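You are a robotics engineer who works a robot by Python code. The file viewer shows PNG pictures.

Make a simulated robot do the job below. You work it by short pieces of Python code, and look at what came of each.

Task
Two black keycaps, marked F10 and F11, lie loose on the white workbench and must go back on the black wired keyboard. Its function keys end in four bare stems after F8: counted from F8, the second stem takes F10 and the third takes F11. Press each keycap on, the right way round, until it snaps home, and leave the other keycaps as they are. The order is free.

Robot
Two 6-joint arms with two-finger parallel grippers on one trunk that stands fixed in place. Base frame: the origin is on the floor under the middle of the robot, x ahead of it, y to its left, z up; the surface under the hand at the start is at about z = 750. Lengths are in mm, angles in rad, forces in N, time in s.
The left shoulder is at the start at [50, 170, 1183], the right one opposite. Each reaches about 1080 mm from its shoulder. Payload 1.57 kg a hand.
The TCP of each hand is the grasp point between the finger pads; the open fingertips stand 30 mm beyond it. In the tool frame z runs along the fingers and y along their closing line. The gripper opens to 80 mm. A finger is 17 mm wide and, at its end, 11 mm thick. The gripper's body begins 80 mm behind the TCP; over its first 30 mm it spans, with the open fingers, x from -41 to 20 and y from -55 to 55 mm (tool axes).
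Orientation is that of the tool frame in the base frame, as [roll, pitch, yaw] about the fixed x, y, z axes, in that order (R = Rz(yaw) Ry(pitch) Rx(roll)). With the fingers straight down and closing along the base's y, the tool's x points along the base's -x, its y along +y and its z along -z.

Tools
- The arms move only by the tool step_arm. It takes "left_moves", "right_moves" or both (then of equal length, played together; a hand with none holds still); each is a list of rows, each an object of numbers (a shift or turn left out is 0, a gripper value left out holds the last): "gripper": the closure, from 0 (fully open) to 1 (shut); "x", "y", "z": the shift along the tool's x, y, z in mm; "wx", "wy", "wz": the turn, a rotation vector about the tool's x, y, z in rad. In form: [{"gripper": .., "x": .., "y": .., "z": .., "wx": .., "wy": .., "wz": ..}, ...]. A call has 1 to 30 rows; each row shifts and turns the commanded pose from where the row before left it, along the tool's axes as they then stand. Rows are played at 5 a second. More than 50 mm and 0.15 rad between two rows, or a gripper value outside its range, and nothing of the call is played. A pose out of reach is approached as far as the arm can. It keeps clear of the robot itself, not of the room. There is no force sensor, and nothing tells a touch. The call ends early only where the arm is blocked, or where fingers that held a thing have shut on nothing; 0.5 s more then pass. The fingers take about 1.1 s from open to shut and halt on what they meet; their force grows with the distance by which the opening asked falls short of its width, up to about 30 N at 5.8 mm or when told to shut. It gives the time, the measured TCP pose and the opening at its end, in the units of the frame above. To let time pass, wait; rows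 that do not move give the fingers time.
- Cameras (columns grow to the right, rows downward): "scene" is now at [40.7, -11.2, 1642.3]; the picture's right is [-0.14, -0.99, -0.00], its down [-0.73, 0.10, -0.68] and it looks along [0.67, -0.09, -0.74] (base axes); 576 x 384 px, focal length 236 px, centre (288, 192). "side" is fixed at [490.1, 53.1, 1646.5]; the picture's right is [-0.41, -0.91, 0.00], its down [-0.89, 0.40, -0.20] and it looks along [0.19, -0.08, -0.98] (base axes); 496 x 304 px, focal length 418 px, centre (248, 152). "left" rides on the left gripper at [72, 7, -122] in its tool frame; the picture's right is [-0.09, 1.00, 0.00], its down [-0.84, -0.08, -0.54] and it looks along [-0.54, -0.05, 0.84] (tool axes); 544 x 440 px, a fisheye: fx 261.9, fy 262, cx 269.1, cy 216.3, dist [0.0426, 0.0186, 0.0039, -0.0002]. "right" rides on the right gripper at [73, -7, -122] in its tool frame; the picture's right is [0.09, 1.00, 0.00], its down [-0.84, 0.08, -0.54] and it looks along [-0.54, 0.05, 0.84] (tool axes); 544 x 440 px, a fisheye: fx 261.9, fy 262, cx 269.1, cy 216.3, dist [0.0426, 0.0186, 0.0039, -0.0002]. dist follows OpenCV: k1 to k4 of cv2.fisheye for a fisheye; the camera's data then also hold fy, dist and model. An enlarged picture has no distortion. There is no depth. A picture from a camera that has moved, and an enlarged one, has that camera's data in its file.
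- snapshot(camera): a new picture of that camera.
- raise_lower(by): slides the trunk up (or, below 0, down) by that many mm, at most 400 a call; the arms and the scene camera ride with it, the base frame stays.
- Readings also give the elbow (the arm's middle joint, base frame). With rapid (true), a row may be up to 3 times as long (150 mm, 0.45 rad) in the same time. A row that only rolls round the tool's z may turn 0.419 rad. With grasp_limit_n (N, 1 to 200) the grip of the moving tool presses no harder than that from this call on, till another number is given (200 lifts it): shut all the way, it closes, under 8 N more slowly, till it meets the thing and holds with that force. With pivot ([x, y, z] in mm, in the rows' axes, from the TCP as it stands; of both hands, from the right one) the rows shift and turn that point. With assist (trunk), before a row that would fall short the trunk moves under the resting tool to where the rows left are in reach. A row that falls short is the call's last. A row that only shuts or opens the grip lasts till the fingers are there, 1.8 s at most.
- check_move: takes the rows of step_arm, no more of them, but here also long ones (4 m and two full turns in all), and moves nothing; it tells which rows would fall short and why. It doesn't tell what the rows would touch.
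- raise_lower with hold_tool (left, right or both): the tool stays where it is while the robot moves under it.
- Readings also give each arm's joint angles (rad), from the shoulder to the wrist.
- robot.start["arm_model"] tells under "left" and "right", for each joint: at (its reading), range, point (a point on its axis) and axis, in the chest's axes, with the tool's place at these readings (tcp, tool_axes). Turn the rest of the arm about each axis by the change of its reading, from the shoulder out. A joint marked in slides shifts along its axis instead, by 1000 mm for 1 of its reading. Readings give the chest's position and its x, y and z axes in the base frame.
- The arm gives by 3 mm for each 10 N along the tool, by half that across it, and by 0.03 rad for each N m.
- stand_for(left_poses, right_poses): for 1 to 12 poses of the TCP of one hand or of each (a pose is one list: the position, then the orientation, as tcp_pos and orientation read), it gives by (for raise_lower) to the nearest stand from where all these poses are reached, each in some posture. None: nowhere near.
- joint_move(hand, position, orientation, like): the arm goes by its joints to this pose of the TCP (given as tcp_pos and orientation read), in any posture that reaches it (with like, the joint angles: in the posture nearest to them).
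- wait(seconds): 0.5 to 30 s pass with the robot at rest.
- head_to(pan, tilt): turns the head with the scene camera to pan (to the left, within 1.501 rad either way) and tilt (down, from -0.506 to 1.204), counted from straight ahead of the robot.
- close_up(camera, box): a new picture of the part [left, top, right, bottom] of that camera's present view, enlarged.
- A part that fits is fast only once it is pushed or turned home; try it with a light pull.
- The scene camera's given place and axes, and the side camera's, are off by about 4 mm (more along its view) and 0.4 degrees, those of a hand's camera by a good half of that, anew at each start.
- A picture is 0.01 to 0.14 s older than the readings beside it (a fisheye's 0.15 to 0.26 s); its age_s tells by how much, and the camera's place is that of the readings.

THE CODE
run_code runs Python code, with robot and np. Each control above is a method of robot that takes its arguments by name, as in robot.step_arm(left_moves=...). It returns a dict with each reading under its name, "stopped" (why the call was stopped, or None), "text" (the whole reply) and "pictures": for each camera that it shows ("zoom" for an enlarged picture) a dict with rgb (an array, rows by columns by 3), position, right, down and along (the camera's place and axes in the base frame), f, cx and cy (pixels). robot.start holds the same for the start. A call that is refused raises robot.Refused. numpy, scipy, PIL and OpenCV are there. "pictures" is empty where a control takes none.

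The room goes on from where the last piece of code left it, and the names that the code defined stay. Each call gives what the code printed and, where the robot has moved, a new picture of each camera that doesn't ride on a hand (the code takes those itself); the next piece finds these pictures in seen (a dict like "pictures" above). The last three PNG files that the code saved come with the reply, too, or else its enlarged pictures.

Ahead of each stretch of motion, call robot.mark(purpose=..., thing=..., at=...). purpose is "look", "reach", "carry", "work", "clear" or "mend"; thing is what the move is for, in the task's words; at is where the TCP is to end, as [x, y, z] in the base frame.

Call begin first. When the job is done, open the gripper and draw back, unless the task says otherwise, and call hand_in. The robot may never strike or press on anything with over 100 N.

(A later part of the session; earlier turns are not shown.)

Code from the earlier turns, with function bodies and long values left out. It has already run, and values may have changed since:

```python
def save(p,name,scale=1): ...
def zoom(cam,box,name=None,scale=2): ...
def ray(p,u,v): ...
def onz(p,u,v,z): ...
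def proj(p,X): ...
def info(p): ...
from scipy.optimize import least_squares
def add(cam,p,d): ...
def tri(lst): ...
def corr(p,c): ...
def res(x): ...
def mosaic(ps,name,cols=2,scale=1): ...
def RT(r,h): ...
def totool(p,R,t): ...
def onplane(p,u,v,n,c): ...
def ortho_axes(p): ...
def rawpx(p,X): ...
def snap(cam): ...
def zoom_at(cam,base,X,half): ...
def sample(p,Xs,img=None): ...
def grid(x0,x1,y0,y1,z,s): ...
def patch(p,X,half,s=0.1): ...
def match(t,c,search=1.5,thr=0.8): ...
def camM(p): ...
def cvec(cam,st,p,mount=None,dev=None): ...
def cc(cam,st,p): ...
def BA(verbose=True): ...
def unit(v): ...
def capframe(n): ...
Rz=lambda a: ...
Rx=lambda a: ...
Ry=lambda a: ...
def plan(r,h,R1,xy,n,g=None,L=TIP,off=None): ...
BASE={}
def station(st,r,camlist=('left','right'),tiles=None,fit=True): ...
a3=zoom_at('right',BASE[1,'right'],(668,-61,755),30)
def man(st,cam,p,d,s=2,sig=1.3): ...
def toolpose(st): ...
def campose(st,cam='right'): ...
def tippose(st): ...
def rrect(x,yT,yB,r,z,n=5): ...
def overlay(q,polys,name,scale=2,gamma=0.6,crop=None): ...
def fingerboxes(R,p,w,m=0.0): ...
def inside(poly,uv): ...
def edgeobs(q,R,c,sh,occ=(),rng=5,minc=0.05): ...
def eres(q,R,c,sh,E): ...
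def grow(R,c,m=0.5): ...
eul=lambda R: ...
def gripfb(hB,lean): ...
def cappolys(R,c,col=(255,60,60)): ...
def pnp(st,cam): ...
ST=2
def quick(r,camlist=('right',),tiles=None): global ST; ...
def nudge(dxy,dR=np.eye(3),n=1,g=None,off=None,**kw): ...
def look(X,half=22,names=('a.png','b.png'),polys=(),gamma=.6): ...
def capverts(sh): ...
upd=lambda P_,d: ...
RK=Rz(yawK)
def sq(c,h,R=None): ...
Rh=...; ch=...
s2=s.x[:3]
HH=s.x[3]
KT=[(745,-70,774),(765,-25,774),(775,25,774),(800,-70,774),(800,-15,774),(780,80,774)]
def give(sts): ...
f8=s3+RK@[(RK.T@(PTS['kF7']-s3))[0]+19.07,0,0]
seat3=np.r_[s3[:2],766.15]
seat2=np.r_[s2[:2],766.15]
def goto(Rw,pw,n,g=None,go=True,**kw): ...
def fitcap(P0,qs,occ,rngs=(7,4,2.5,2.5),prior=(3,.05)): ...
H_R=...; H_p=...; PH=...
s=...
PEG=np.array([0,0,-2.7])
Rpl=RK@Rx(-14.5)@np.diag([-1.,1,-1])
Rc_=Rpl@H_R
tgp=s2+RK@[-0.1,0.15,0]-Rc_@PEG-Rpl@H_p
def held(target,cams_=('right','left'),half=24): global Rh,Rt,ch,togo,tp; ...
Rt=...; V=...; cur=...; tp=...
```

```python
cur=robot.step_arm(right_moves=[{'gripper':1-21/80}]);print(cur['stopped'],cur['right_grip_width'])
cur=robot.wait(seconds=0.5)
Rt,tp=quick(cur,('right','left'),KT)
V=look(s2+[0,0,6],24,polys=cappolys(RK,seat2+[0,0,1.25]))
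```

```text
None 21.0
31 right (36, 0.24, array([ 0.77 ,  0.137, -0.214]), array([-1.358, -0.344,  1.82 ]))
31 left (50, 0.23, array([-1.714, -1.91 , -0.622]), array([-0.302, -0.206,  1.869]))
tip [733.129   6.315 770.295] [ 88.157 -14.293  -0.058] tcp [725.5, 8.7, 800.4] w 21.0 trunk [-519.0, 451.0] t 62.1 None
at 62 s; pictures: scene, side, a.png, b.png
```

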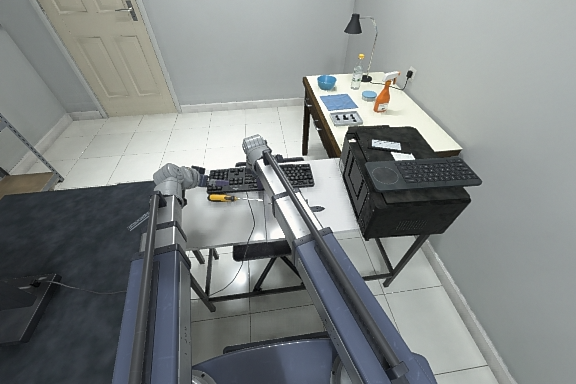

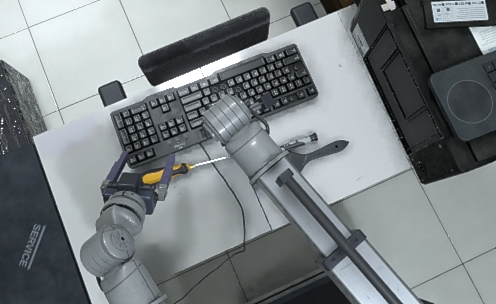

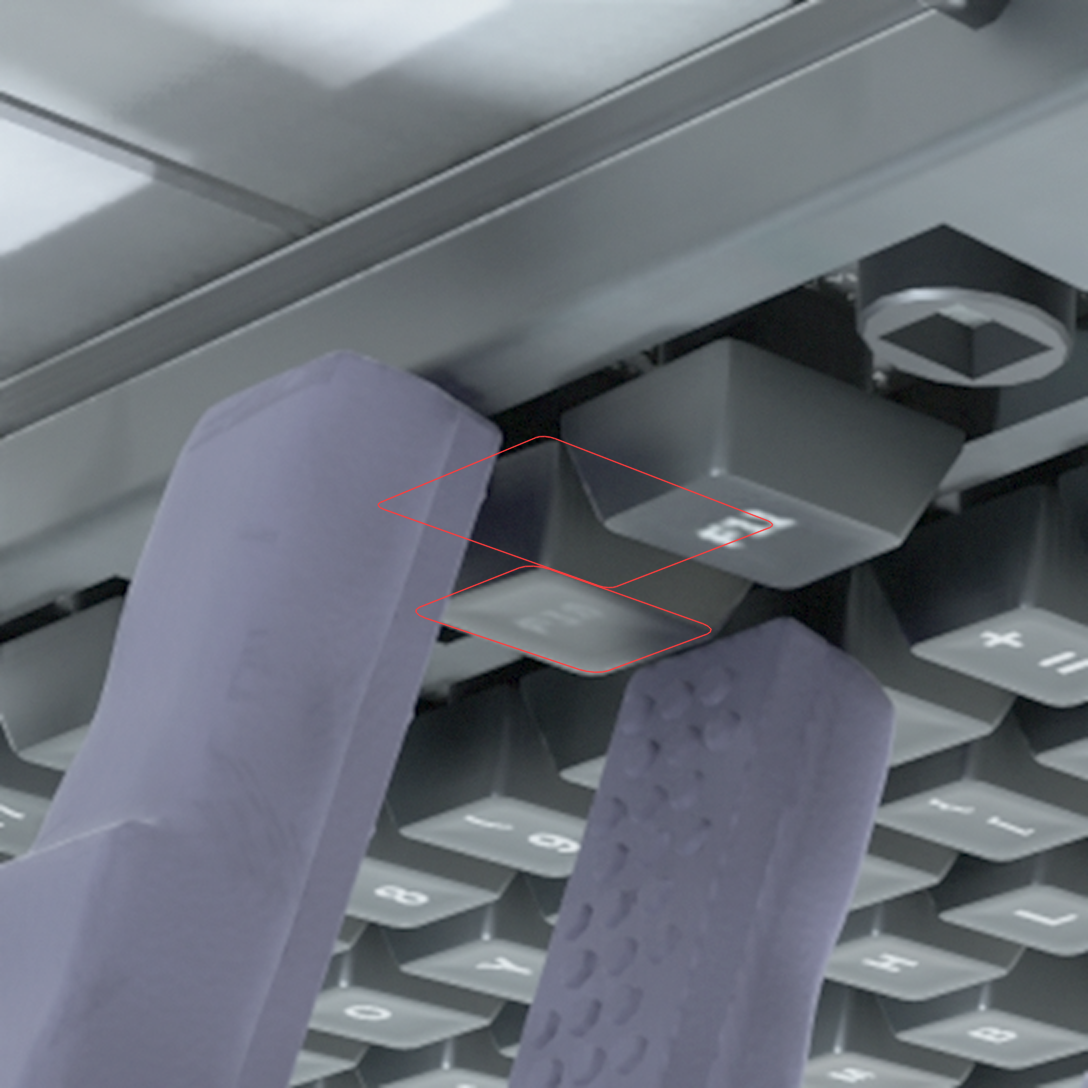

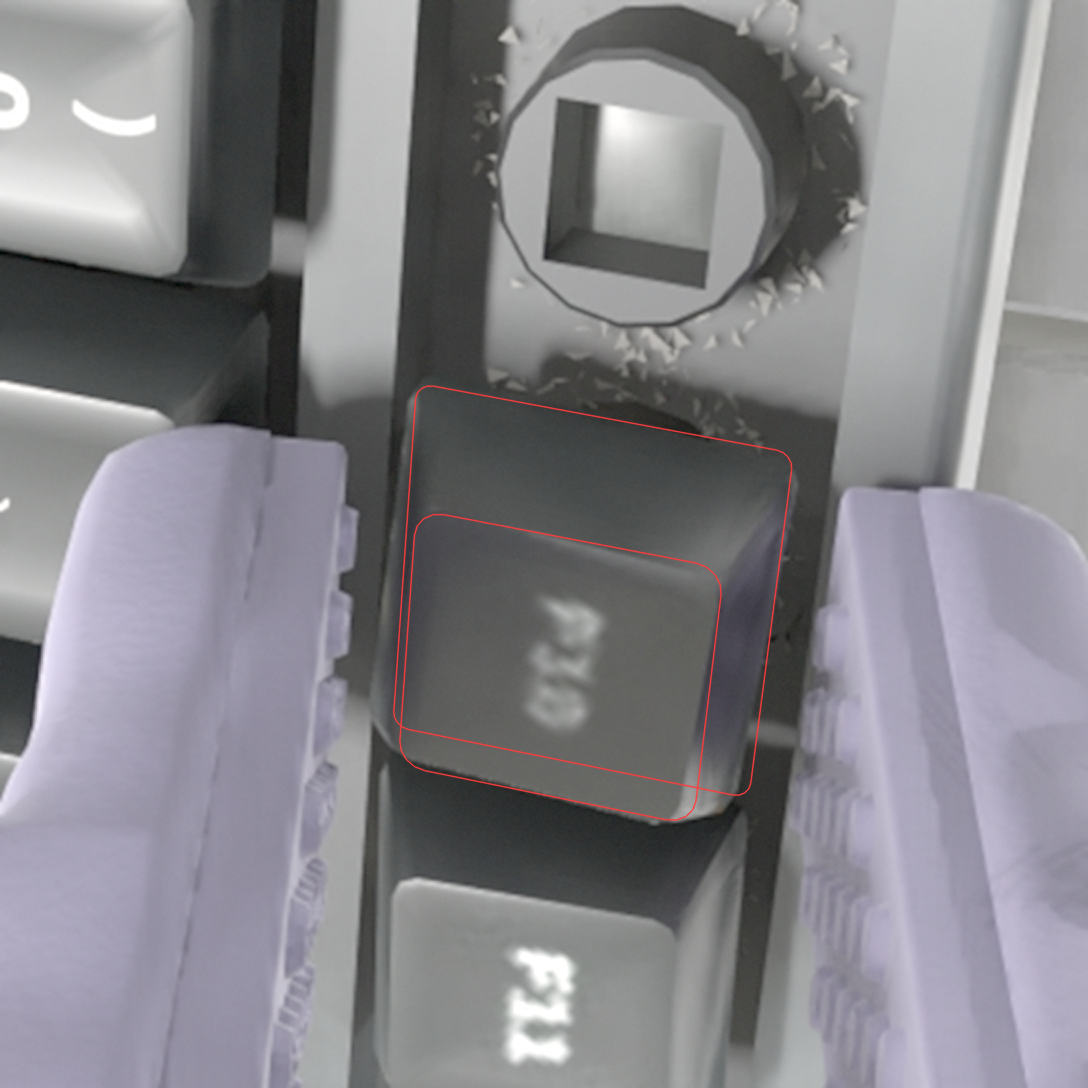

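```python
robot.mark(purpose='work',thing='keycap F10',at=[733.2,7.5,799])
cur=robot.raise_lower(by=15.2);print(cur['stopped'])
Ru=RK@np.diag([-1.,1,-1])
cur=goto(Ru,s2+RK@[-0.4,0.4,0],5,g=1,grasp_limit_n=12);print(cur['stopped'])
cur=robot.wait(seconds=0.5)
Rt,tp=quick(cur,('right','left'),KT);e=RK.T@(tp-s2);print(e)
V=look(s2+[0,0,6],24,polys=cappolys(RK,seat2+[0,0,1.25]))
if -1.8<e[0]<0.9 and abs(e[1]-0.4)<1.6:
    cur=robot.raise_lower(by=float(767.2-tp[2]));print(cur['stopped']);cur=robot.wait(seconds=0.5)
    Rt,tp=quick(cur,('right','left'),KT);print(RK.T@(tp-s2));give([ST-1,ST])
    V=look(s2+[0,0,5],24,polys=cappolys(RK,np.r_[s2[:2],tp[2]-7.87]))
```

```text
None
max turn 0.09266046194862046 tcp [734.001   6.244 808.028]
every row is in reach
None
32 right (46, 0.26, array([-0.756, -0.218,  0.201]), array([-1.826,  0.909,  1.394]))
32 left (60, 0.2, array([-0.08 , -0.793, -0.361]), array([0.916, 0.637, 3.748]))
tip [733.13    5.307 777.071] [88.111 -0.166  0.076] tcp [733.6, 7.5, 807.5] w 0.0 trunk [-534.0, 436.0] t 65.1 None
[-0.66   0.389 10.78 ]
the arm was blocked; the commanded pose is now the measured one
33 right (46, 0.31, array([-1.121, -0.361, -0.137]), array([ 1.288, -0.448,  1.408]))
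33 left (52, 0.27, array([-0.132, -1.323,  0.183]), array([2.182, 2.463, 2.451]))
tip [733.593   5.741 770.634] [88.132 -0.186  0.084] tcp [733.8, 8.0, 801.7] w 0.0 trunk [-527.0, 443.0] t 66.7 None
[-0.211 -0.059  4.342]
32 left z 905.41 tip z 777.07 diff -128.34
33 left z 898.86 tip z 770.63 diff -128.22
at 67 s; pictures: scene, side, a.png, b.png
```

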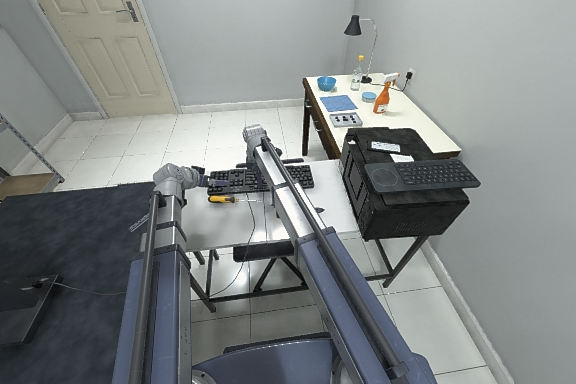

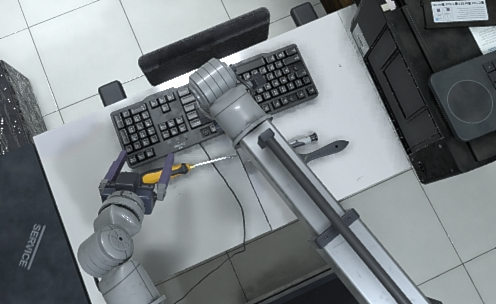

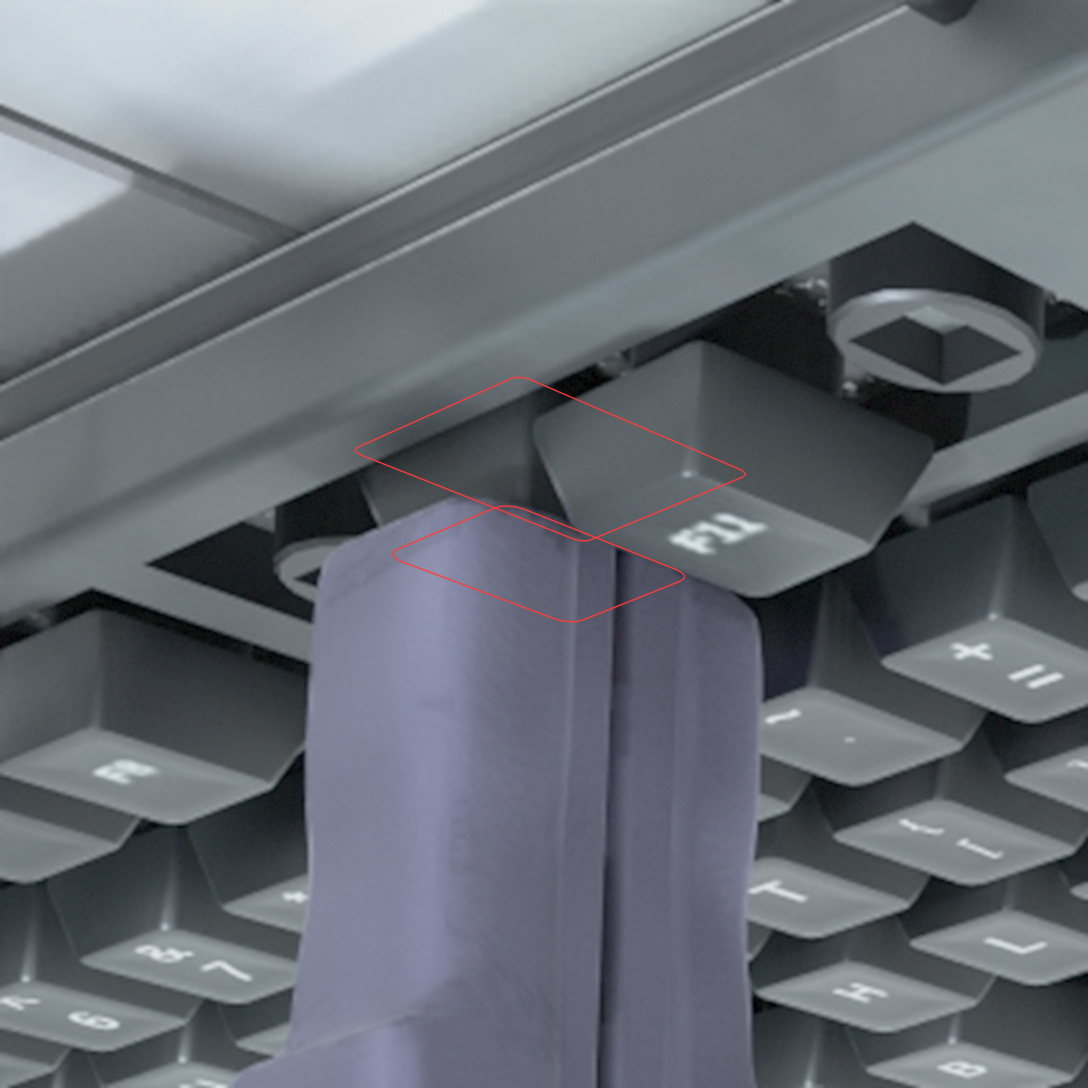

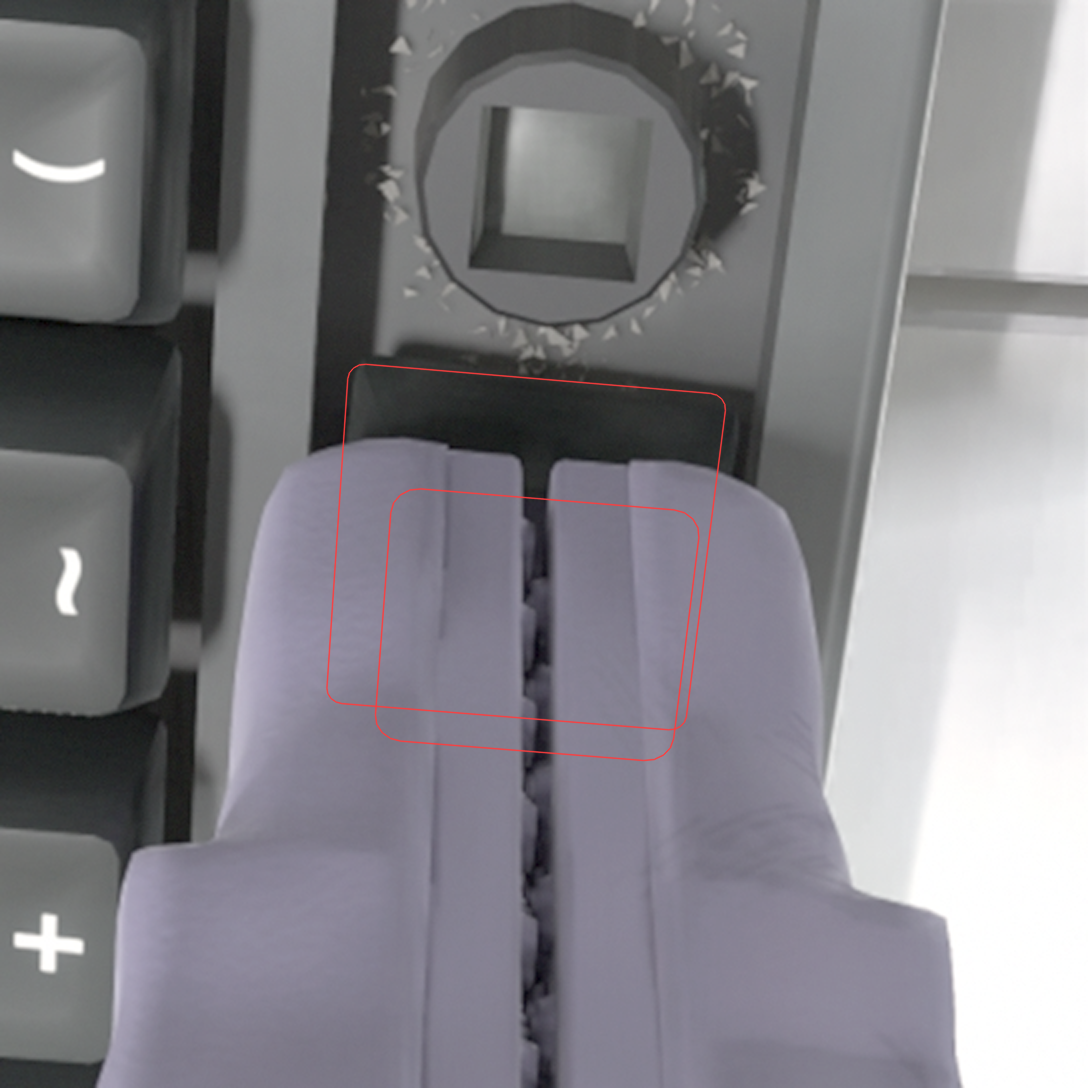

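```python
cur=robot.raise_lower(by=5.5);print(cur['stopped'])
Rq=RK@Rx(-14.2)@np.diag([-1.,1,-1])
cur=goto(Rq,s2+RK@[-0.3,0.8,0],5,g=1-19.5/80,grasp_limit_n=5);print(cur['stopped'])
cur=robot.wait(seconds=0.5)
Rt,tp=quick(cur,('right','left'),KT);e=RK.T@(tp-s2);print(e)
V=look(s2+[0,6,6],26,polys=cappolys(RK,seat2)+cappolys(RK,seat3))
```

```text
None
max turn 0.09084963968249656 tcp [725.279   5.937 812.786]
every row is in reach
None
34 right (36, 0.24, array([-0.7  , -0.446,  0.524]), array([ 0.259,  1.681, -0.308]))
34 left (62, 0.21, array([-0.302, -0.808,  0.058]), array([-0.828,  1.294,  1.319]))
tip [732.884   5.338 783.276] [ 88.097 -14.23   -0.034] tcp [724.5, 7.0, 811.8] w 19.9 trunk [-533.0, 437.0] t 69.6 None
[-0.638  0.635 16.985]
at 70 s; pictures: scene, side, a.png, b.png
```

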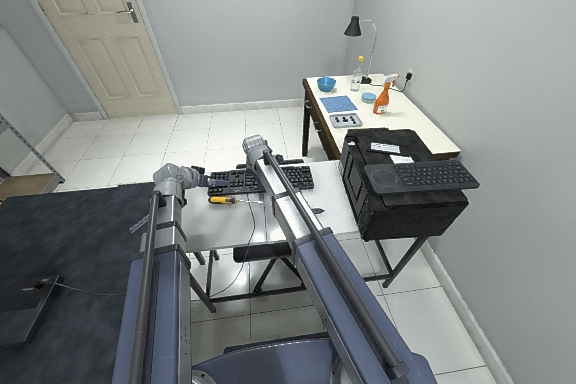

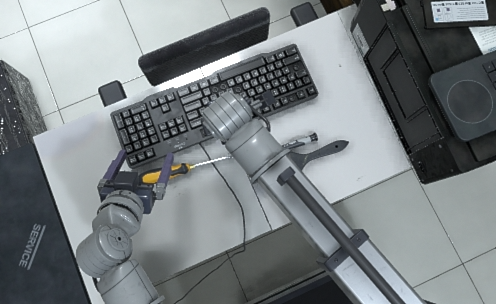

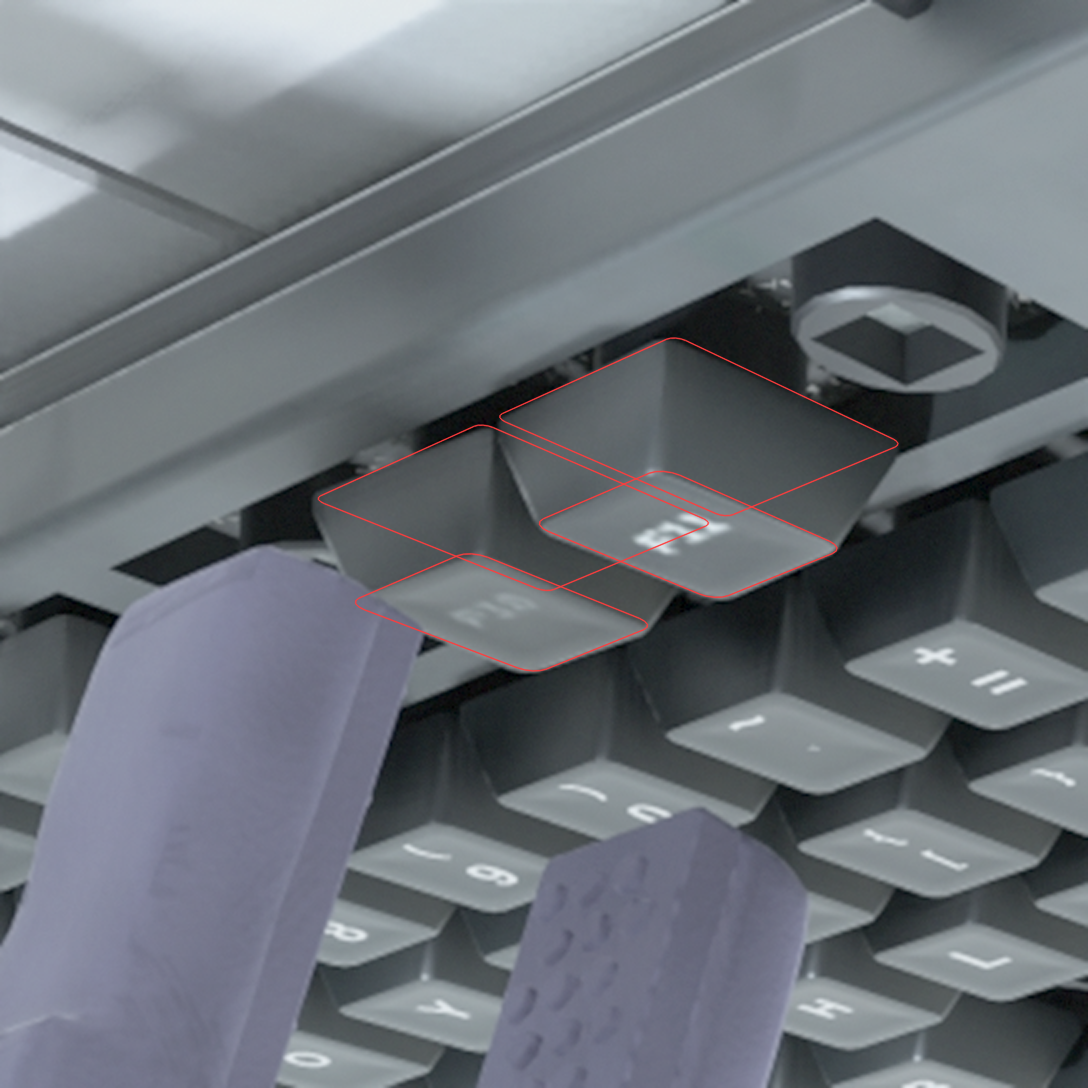

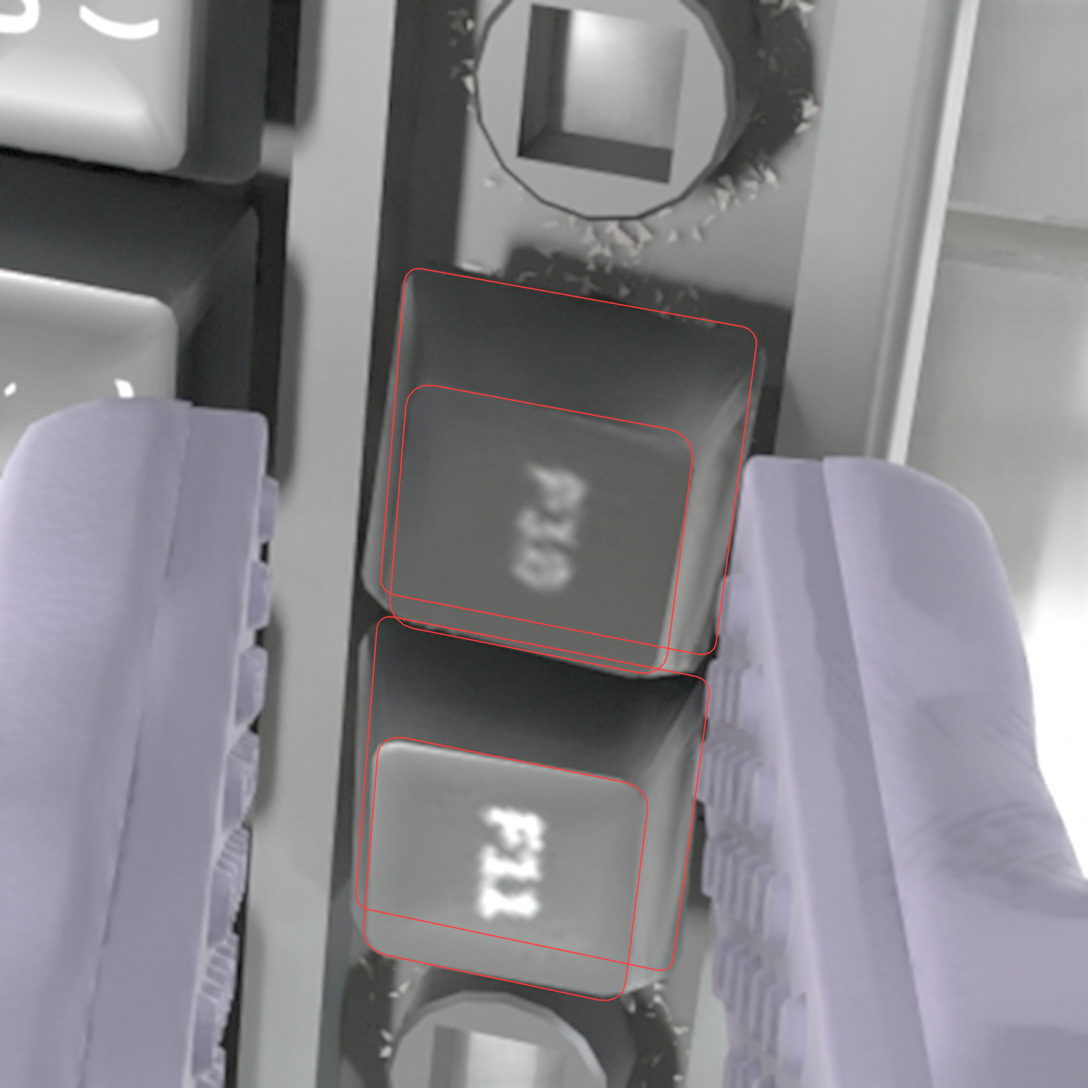

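```python
cur=robot.raise_lower(by=-13.2);print(cur['stopped'])
cur=robot.step_arm(right_moves=[{'gripper':1-14/80}],grasp_limit_n=5);print(cur['stopped'],cur['right_grip_width'])
cur=robot.wait(seconds=0.5)
Rt,tp=quick(cur,('right','left'),KT);print(RK.T@(tp-s2))
PP=cappolys(RK,seat2)+cappolys(RK,seat3)
Va=look(s2+[0,6,6],24,names=(None,None))
cur=robot.raise_lower(by=2.5);print(cur['stopped']);cur=robot.wait(seconds=0.5)
Rt,tp=quick(cur,('right','left'),KT);print(RK.T@(tp-s2));give([ST-2,ST-1,ST])
V=look(s2+[0,6,6],24,names=(None,None))
mosaic([overlay(q,PP,None,1.5) for q in Va],'a.png');mosaic([overlay(q,PP,None,1.5) for q in V],'b.png')
```

```text
None
None 13.9
35 right (38, 0.27, array([-0.449, -0.312, -0.187]), array([-1.583, -0.457,  0.05 ]))
35 left (45, 0.23, array([-1.23 , -0.275, -0.212]), array([-1.286,  2.26 , -0.515]))
tip [731.401   5.546 770.473] [ 87.99  -14.12    0.068] tcp [724.1, 6.8, 800.4] w 13.9 trunk [-520.0, 450.0] t 71.8 None
[-0.478  2.125  4.181]
None
36 right (38, 0.3, array([-0.173, -0.076,  0.138]), array([-2.005, -0.593, -0.077]))
36 left (42, 0.21, array([ 0.389,  0.47 , -0.372]), array([-0.352,  2.647,  0.462]))
tip [731.558   5.892 772.396] [ 87.981 -14.109   0.063] tcp [723.9, 8.3, 802.5] w 13.9 trunk [-522.0, 448.0] t 73.0 None
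[-0.127  1.979  6.105]
34 left z 903.83 tip z 783.28 diff -120.55
35 left z 891.16 tip z 770.47 diff -120.69
36 left z 893.2 tip z 772.4 diff -120.8
at 73 s; pictures: scene, side, a.png, b.png
```

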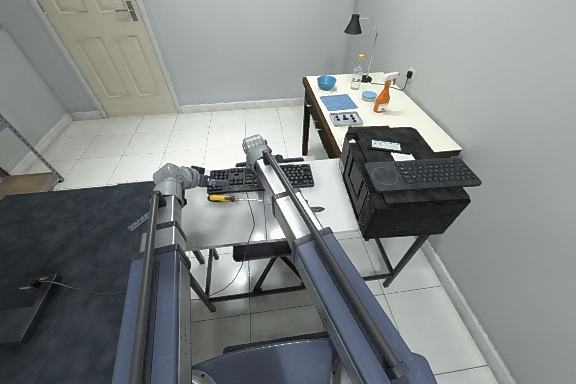

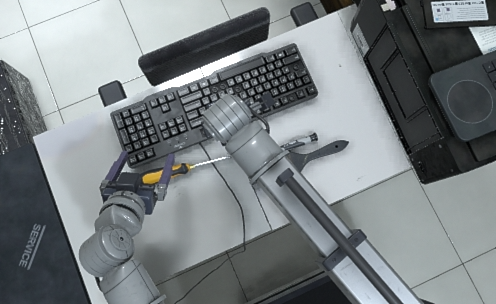

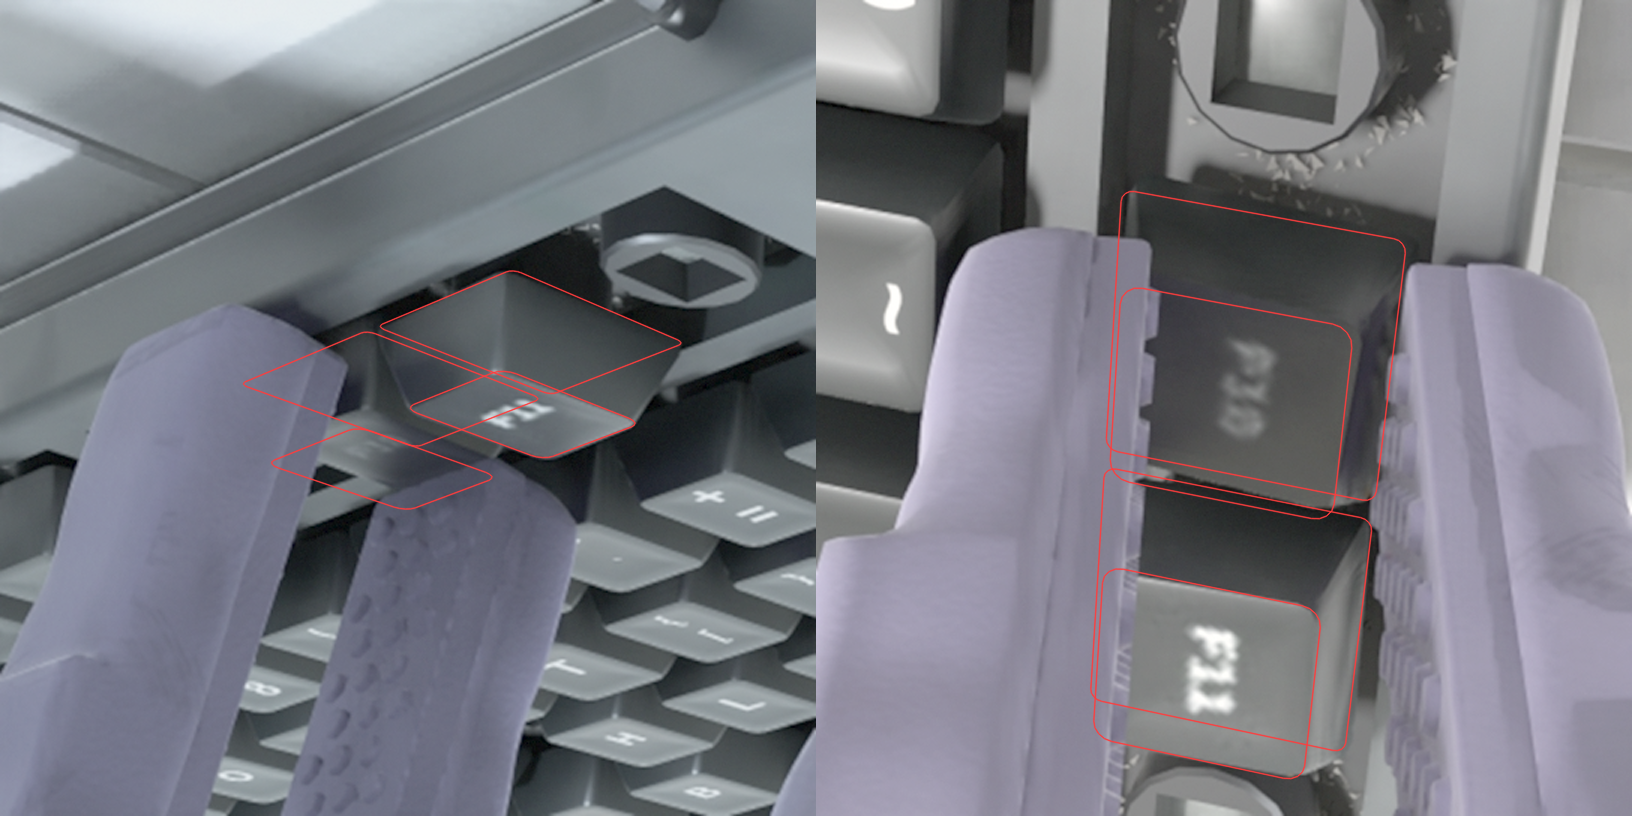

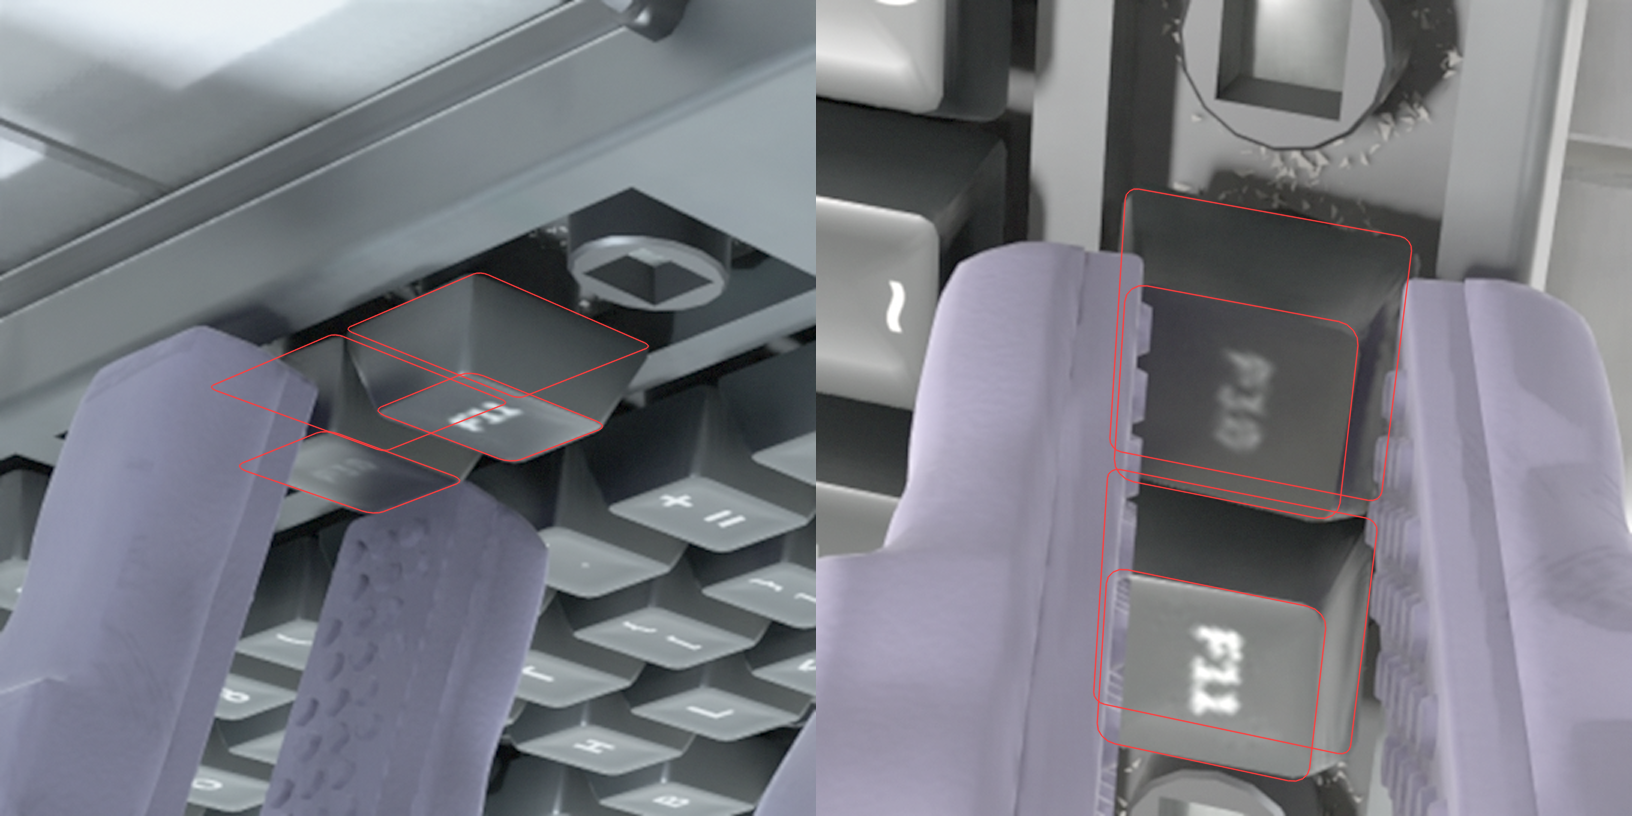

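```python
robot.mark(purpose='clear',thing='keyboard',at=[724,8,952])
cur=robot.raise_lower(by=150);print(cur['stopped'])
cur=robot.step_arm(right_moves=[{'gripper':0}],grasp_limit_n=200);print(cur['stopped'])
Rt,tp=quick(cur,('right','left'),KT)
PP=cappolys(RK,seat2)+cappolys(RK,seat3)+cappolys(RK,f8)
V=look(s2+[0,-5,4],50,names=(None,None))
mosaic([overlay(q,[],None,1.5) for q in V],'a.png')
W=[cc(c,ST,zoom_at(c,BASE[ST,c],X+[0,0,4],14)) for c in('left','right') for X in(f8,seat2,seat3)]
mosaic([overlay(q,PP,None,1) for q in W],'b.png',3)
_=zoom('scene',[205,170,335,250],'c.png',2)
```

```text
None
None
37 right (43, 0.35, array([-1.762, -0.672,  1.08 ]), array([-1.164,  0.888, -1.232]))
37 left (82, 0.13, array([-0.347, -0.938, -0.39 ]), array([0.883, 0.996, 1.132]))
tip [731.907   6.032 922.727] [ 87.977 -14.038   0.126] tcp [725.6, 7.0, 952.2] w 80.1 trunk [-672.0, 298.0] t 76.8 None
at 77 s; pictures: scene, side, a.png, b.png, c.png
```

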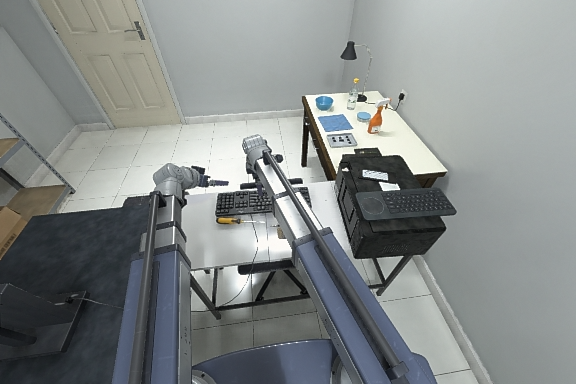

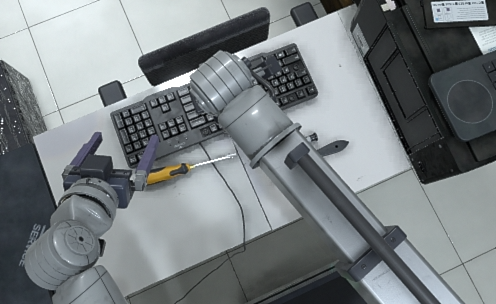

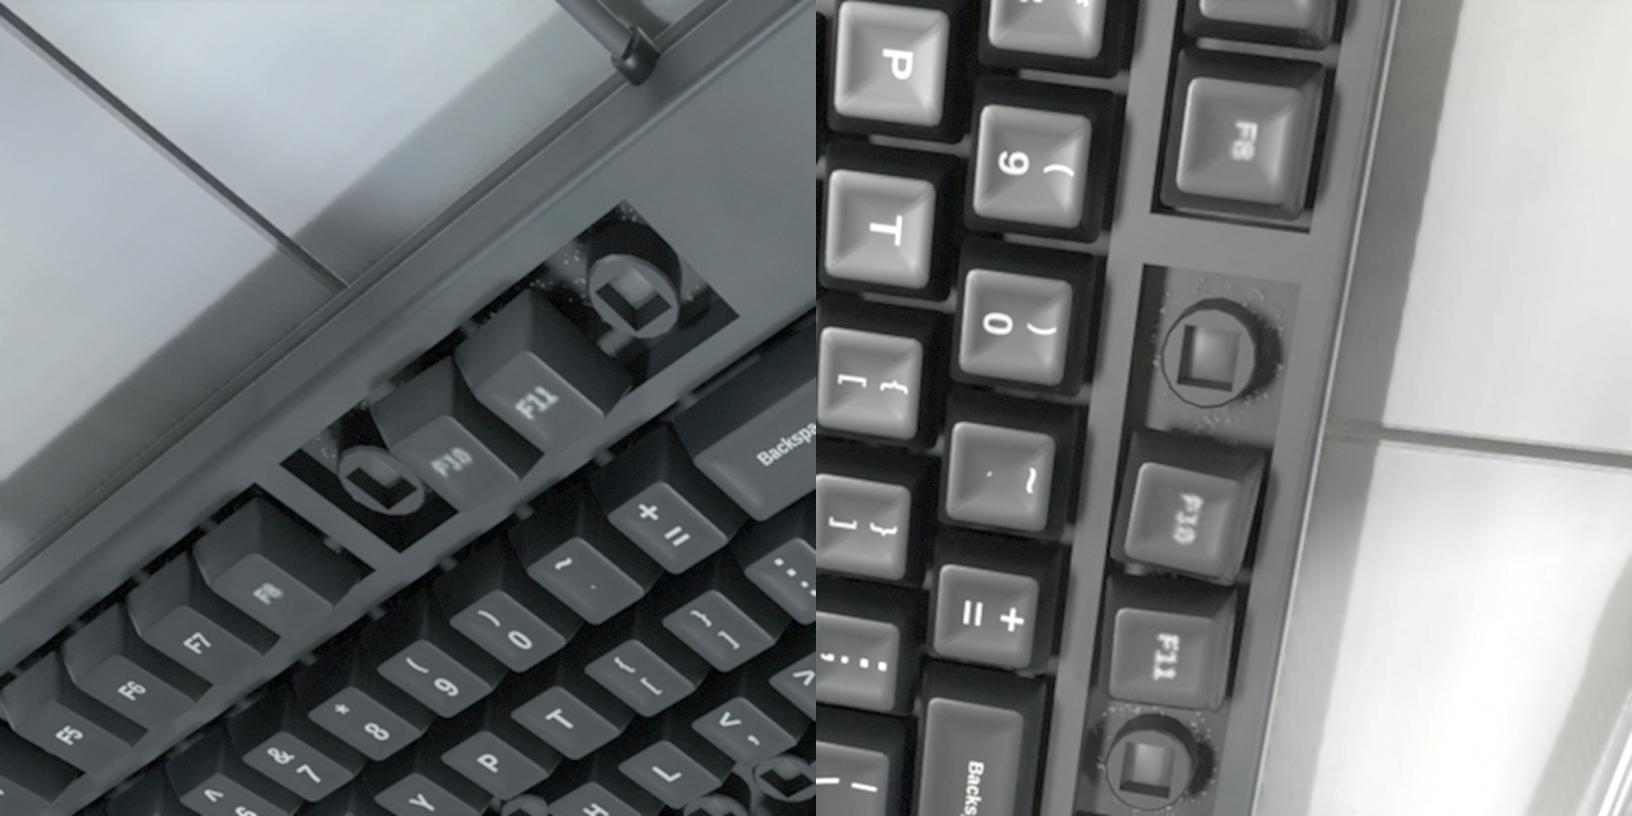

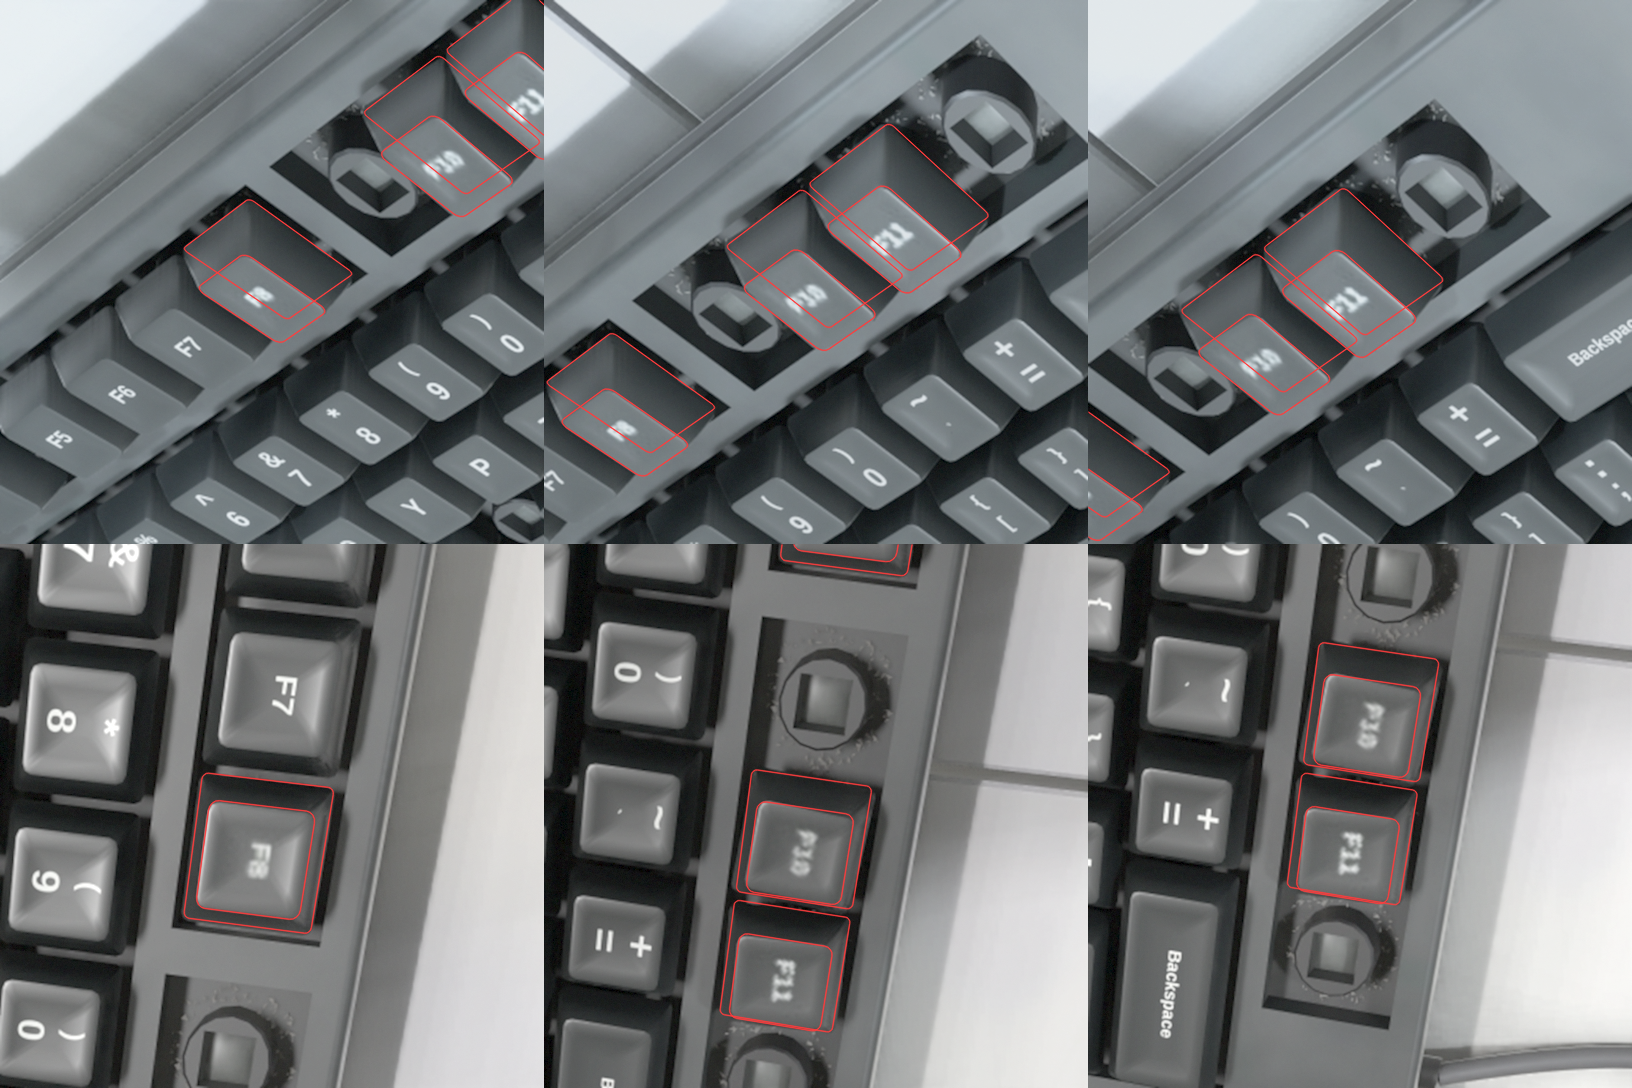

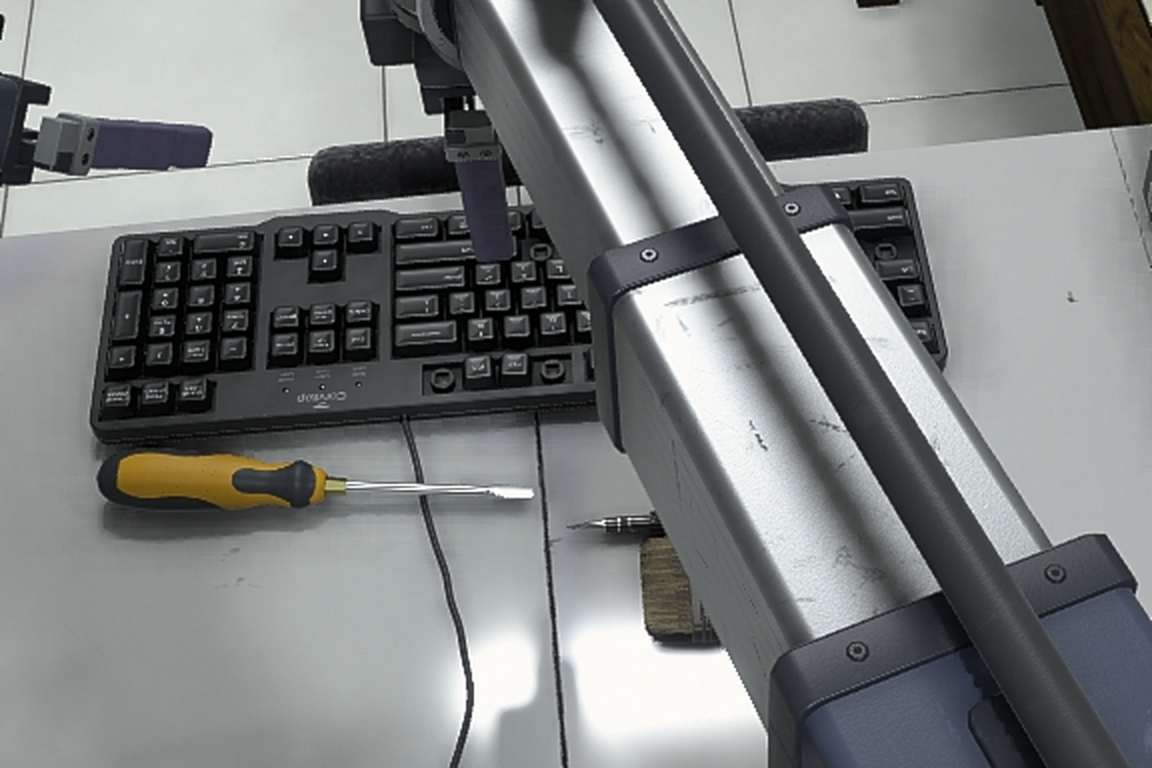

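```python
for i,(n,X) in enumerate((('F8',f8),('F10',seat2),('F11',seat3))):
    best=[]
    for z in np.arange(772.5,776,0.025):
        c=np.r_[(X+RK@[0,1,0])[:2],z];a=patch(W[i],c,3.3)[0];b=patch(W[3+i],c,3.3)[0]
        best.append((np.corrcoef(a.ravel(),b.ravel())[0,1],z))
    print(n,np.round(max(best),3))
save(a3,'a.png',0.1)
```

```text
F8 [  0.973 773.9  ]
F10 [  0.978 773.9  ]
F11 [  0.982 773.85 ]
at 77 s; pictures: a.png
```

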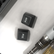

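Request:
hand_in()

```text
Handed in.
```

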